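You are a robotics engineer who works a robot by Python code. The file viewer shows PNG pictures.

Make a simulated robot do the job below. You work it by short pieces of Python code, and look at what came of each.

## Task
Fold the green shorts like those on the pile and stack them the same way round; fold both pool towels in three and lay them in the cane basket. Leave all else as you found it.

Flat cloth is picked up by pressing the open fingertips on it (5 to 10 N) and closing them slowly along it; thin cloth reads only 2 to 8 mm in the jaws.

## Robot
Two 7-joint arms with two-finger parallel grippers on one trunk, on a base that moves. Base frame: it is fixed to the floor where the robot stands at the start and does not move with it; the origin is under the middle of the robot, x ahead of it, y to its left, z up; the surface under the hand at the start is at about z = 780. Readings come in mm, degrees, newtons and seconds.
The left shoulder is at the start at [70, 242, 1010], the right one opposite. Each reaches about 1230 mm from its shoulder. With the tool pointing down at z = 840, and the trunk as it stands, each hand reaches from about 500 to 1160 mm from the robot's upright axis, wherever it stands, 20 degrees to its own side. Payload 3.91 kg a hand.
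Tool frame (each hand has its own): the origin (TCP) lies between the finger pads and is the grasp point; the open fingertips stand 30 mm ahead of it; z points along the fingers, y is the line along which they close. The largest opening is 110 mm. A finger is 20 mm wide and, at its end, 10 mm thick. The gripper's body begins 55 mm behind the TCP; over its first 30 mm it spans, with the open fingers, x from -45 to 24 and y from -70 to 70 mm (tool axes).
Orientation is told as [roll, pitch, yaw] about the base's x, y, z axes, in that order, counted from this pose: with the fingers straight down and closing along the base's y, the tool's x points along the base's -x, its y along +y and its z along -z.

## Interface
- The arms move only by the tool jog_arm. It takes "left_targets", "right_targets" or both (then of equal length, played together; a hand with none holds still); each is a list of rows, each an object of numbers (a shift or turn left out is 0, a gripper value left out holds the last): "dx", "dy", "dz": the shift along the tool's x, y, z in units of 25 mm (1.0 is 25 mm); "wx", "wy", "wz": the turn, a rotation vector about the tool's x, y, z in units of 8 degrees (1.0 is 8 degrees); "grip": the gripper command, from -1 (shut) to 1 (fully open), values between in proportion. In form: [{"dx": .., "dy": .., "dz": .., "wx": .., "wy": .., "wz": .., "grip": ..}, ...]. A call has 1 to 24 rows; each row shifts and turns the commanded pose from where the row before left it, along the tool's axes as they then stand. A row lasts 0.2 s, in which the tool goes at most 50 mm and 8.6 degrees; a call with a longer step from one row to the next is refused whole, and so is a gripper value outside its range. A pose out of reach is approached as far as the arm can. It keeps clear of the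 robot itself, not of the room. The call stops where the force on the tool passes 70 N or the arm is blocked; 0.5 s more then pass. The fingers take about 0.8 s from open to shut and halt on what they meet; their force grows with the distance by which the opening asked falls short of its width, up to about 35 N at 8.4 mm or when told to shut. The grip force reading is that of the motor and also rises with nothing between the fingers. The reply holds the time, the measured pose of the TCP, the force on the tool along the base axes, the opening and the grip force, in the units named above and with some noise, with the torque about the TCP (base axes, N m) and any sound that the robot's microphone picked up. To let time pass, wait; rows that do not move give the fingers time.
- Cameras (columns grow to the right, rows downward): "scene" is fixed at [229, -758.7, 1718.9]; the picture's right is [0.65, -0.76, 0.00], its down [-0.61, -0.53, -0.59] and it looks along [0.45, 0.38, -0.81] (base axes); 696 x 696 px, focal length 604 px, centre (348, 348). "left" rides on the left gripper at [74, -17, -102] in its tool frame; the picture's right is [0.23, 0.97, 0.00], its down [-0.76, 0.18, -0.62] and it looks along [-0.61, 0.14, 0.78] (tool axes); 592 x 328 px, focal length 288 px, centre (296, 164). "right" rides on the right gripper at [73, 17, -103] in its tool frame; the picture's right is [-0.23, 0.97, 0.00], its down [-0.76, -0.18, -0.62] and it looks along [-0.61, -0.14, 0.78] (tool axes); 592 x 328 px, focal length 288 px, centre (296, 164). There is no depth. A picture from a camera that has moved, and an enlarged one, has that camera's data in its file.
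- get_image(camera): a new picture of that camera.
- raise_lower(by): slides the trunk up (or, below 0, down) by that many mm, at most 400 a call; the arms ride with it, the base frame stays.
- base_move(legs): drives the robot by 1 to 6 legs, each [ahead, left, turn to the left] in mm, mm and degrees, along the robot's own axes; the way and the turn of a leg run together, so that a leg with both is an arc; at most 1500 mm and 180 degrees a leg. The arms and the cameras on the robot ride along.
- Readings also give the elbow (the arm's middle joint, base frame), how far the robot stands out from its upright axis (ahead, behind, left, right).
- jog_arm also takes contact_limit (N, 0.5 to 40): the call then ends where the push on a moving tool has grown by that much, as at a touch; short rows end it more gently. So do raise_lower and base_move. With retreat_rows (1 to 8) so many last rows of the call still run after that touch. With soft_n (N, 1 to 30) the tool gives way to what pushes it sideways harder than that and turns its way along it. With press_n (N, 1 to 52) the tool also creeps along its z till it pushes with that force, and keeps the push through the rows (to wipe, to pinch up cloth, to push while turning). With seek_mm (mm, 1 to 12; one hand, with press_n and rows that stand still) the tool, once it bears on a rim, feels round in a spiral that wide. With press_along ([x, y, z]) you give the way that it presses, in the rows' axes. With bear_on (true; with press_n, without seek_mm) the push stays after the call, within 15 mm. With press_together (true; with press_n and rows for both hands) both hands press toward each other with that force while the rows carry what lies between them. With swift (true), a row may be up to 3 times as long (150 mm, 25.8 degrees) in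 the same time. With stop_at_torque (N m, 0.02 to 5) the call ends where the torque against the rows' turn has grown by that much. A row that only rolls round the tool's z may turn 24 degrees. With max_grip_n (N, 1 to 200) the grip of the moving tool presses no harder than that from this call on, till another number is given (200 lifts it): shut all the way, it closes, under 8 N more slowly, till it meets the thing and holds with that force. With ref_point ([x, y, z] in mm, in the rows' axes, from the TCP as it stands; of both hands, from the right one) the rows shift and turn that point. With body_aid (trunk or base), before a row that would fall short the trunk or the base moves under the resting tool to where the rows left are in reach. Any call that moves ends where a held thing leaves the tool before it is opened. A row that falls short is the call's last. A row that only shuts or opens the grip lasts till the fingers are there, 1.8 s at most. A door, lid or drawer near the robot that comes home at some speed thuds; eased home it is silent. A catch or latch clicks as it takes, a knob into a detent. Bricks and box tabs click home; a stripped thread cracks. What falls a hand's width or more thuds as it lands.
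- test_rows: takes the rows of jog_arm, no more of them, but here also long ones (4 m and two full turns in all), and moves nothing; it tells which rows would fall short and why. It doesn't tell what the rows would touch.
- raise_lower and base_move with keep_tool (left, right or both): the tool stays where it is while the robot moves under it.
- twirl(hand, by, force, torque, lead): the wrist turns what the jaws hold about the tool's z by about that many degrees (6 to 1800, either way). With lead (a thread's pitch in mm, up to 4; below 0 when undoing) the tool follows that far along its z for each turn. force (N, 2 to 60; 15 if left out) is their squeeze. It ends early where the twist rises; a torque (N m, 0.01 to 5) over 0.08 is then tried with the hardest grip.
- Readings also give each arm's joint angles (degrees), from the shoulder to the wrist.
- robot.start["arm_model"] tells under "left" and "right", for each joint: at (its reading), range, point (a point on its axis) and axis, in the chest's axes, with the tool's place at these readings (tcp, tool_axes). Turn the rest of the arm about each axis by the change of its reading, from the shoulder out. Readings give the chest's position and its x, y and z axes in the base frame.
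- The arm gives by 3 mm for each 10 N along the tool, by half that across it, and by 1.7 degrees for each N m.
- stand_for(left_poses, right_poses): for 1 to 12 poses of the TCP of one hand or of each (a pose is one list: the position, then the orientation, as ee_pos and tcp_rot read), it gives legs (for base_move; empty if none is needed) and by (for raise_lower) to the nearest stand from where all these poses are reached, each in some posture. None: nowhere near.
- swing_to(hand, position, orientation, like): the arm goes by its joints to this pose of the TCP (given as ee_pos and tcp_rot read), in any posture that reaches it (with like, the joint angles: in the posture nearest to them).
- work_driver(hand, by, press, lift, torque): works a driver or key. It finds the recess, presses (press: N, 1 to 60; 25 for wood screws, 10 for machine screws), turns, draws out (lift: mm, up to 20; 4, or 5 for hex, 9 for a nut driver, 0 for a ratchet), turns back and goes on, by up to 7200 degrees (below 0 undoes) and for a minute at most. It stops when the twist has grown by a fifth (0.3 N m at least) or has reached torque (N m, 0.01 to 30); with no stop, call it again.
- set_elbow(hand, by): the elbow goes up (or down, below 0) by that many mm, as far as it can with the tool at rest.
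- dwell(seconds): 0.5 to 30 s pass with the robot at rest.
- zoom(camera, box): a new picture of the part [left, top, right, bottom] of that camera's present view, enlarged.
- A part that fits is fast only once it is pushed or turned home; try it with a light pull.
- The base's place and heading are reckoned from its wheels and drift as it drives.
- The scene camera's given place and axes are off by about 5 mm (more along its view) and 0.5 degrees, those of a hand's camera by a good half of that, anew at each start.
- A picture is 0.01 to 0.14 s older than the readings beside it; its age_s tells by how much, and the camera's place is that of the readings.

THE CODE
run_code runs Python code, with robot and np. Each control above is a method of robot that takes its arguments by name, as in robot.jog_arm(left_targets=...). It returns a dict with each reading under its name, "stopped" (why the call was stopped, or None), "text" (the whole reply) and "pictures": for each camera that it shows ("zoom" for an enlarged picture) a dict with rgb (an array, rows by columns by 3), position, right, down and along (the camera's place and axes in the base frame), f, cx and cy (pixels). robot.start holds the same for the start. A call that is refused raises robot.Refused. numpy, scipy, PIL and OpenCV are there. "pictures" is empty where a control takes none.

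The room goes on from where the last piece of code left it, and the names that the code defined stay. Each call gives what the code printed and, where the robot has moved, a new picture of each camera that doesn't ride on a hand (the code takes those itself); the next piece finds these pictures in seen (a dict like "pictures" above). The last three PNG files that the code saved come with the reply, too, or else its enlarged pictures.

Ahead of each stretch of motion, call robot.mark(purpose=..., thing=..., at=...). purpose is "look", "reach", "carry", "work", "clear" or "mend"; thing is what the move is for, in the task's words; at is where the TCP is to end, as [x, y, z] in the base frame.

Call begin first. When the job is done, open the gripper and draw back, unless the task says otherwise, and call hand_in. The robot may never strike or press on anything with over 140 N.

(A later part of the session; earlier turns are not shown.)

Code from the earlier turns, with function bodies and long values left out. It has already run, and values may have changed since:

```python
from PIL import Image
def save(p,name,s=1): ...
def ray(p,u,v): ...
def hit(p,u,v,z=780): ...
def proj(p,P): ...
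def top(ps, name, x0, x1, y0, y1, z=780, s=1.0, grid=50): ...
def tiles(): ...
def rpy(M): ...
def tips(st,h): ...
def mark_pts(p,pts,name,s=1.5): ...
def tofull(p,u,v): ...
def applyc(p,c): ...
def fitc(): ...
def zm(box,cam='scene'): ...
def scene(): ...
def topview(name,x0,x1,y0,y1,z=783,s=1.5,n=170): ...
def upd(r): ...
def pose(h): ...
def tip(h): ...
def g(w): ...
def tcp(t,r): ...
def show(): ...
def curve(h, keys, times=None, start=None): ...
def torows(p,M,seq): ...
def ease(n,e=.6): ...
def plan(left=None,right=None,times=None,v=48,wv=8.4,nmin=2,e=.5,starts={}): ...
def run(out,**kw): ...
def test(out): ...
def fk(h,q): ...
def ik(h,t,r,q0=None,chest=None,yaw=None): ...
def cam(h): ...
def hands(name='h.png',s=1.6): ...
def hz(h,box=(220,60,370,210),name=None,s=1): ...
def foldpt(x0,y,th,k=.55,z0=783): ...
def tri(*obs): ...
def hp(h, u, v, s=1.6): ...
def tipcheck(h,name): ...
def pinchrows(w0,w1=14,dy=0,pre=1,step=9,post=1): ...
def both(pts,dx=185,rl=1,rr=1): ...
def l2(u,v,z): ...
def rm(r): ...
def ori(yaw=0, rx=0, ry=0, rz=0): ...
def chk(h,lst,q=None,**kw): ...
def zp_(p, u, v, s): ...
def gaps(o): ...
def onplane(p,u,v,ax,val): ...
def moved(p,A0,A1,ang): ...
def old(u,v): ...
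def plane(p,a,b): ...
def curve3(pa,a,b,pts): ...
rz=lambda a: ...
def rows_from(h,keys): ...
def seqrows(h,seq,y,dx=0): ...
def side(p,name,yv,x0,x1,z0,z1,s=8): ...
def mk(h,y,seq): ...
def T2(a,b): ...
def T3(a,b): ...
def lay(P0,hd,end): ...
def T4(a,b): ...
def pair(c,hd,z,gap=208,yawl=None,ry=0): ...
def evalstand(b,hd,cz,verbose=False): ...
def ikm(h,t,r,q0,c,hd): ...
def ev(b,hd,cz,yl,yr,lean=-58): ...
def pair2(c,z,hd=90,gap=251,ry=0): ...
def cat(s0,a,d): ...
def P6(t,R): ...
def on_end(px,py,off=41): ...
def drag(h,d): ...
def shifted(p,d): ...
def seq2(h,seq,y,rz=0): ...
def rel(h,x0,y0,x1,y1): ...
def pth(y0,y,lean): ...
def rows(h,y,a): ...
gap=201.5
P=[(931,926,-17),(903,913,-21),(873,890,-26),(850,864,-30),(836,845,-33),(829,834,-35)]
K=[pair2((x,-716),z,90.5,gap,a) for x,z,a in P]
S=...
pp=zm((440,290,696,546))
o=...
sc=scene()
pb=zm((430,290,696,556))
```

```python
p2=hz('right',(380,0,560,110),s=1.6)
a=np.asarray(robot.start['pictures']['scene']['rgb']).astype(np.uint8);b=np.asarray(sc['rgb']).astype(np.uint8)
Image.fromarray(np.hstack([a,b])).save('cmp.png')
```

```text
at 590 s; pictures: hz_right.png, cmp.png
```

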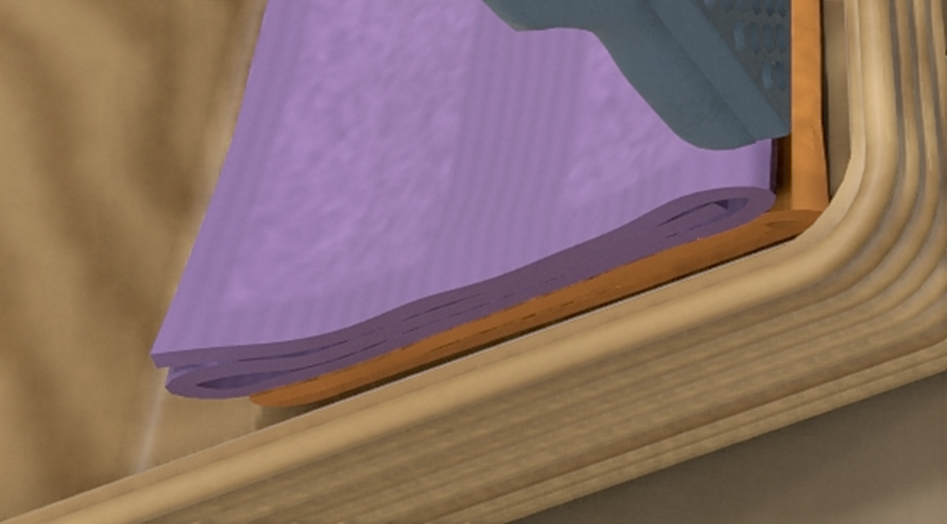

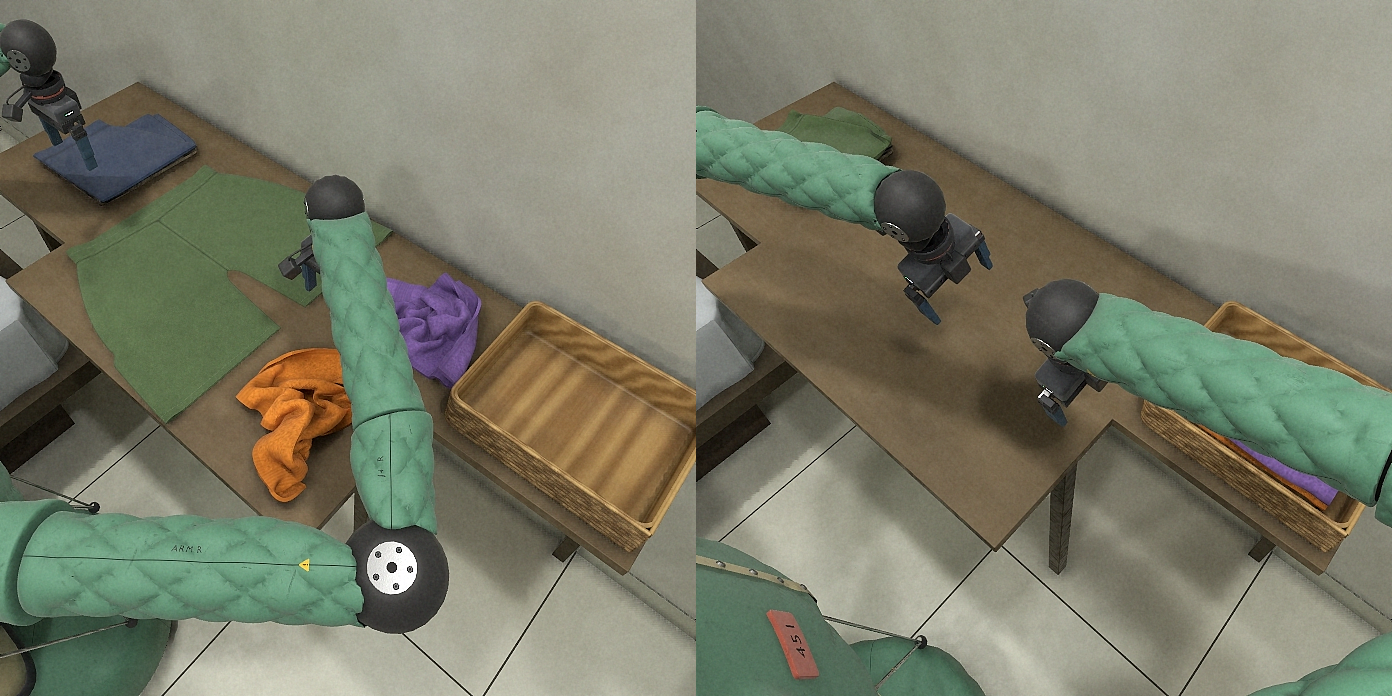

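Request:
hand_in()

```text
Handed in.
```

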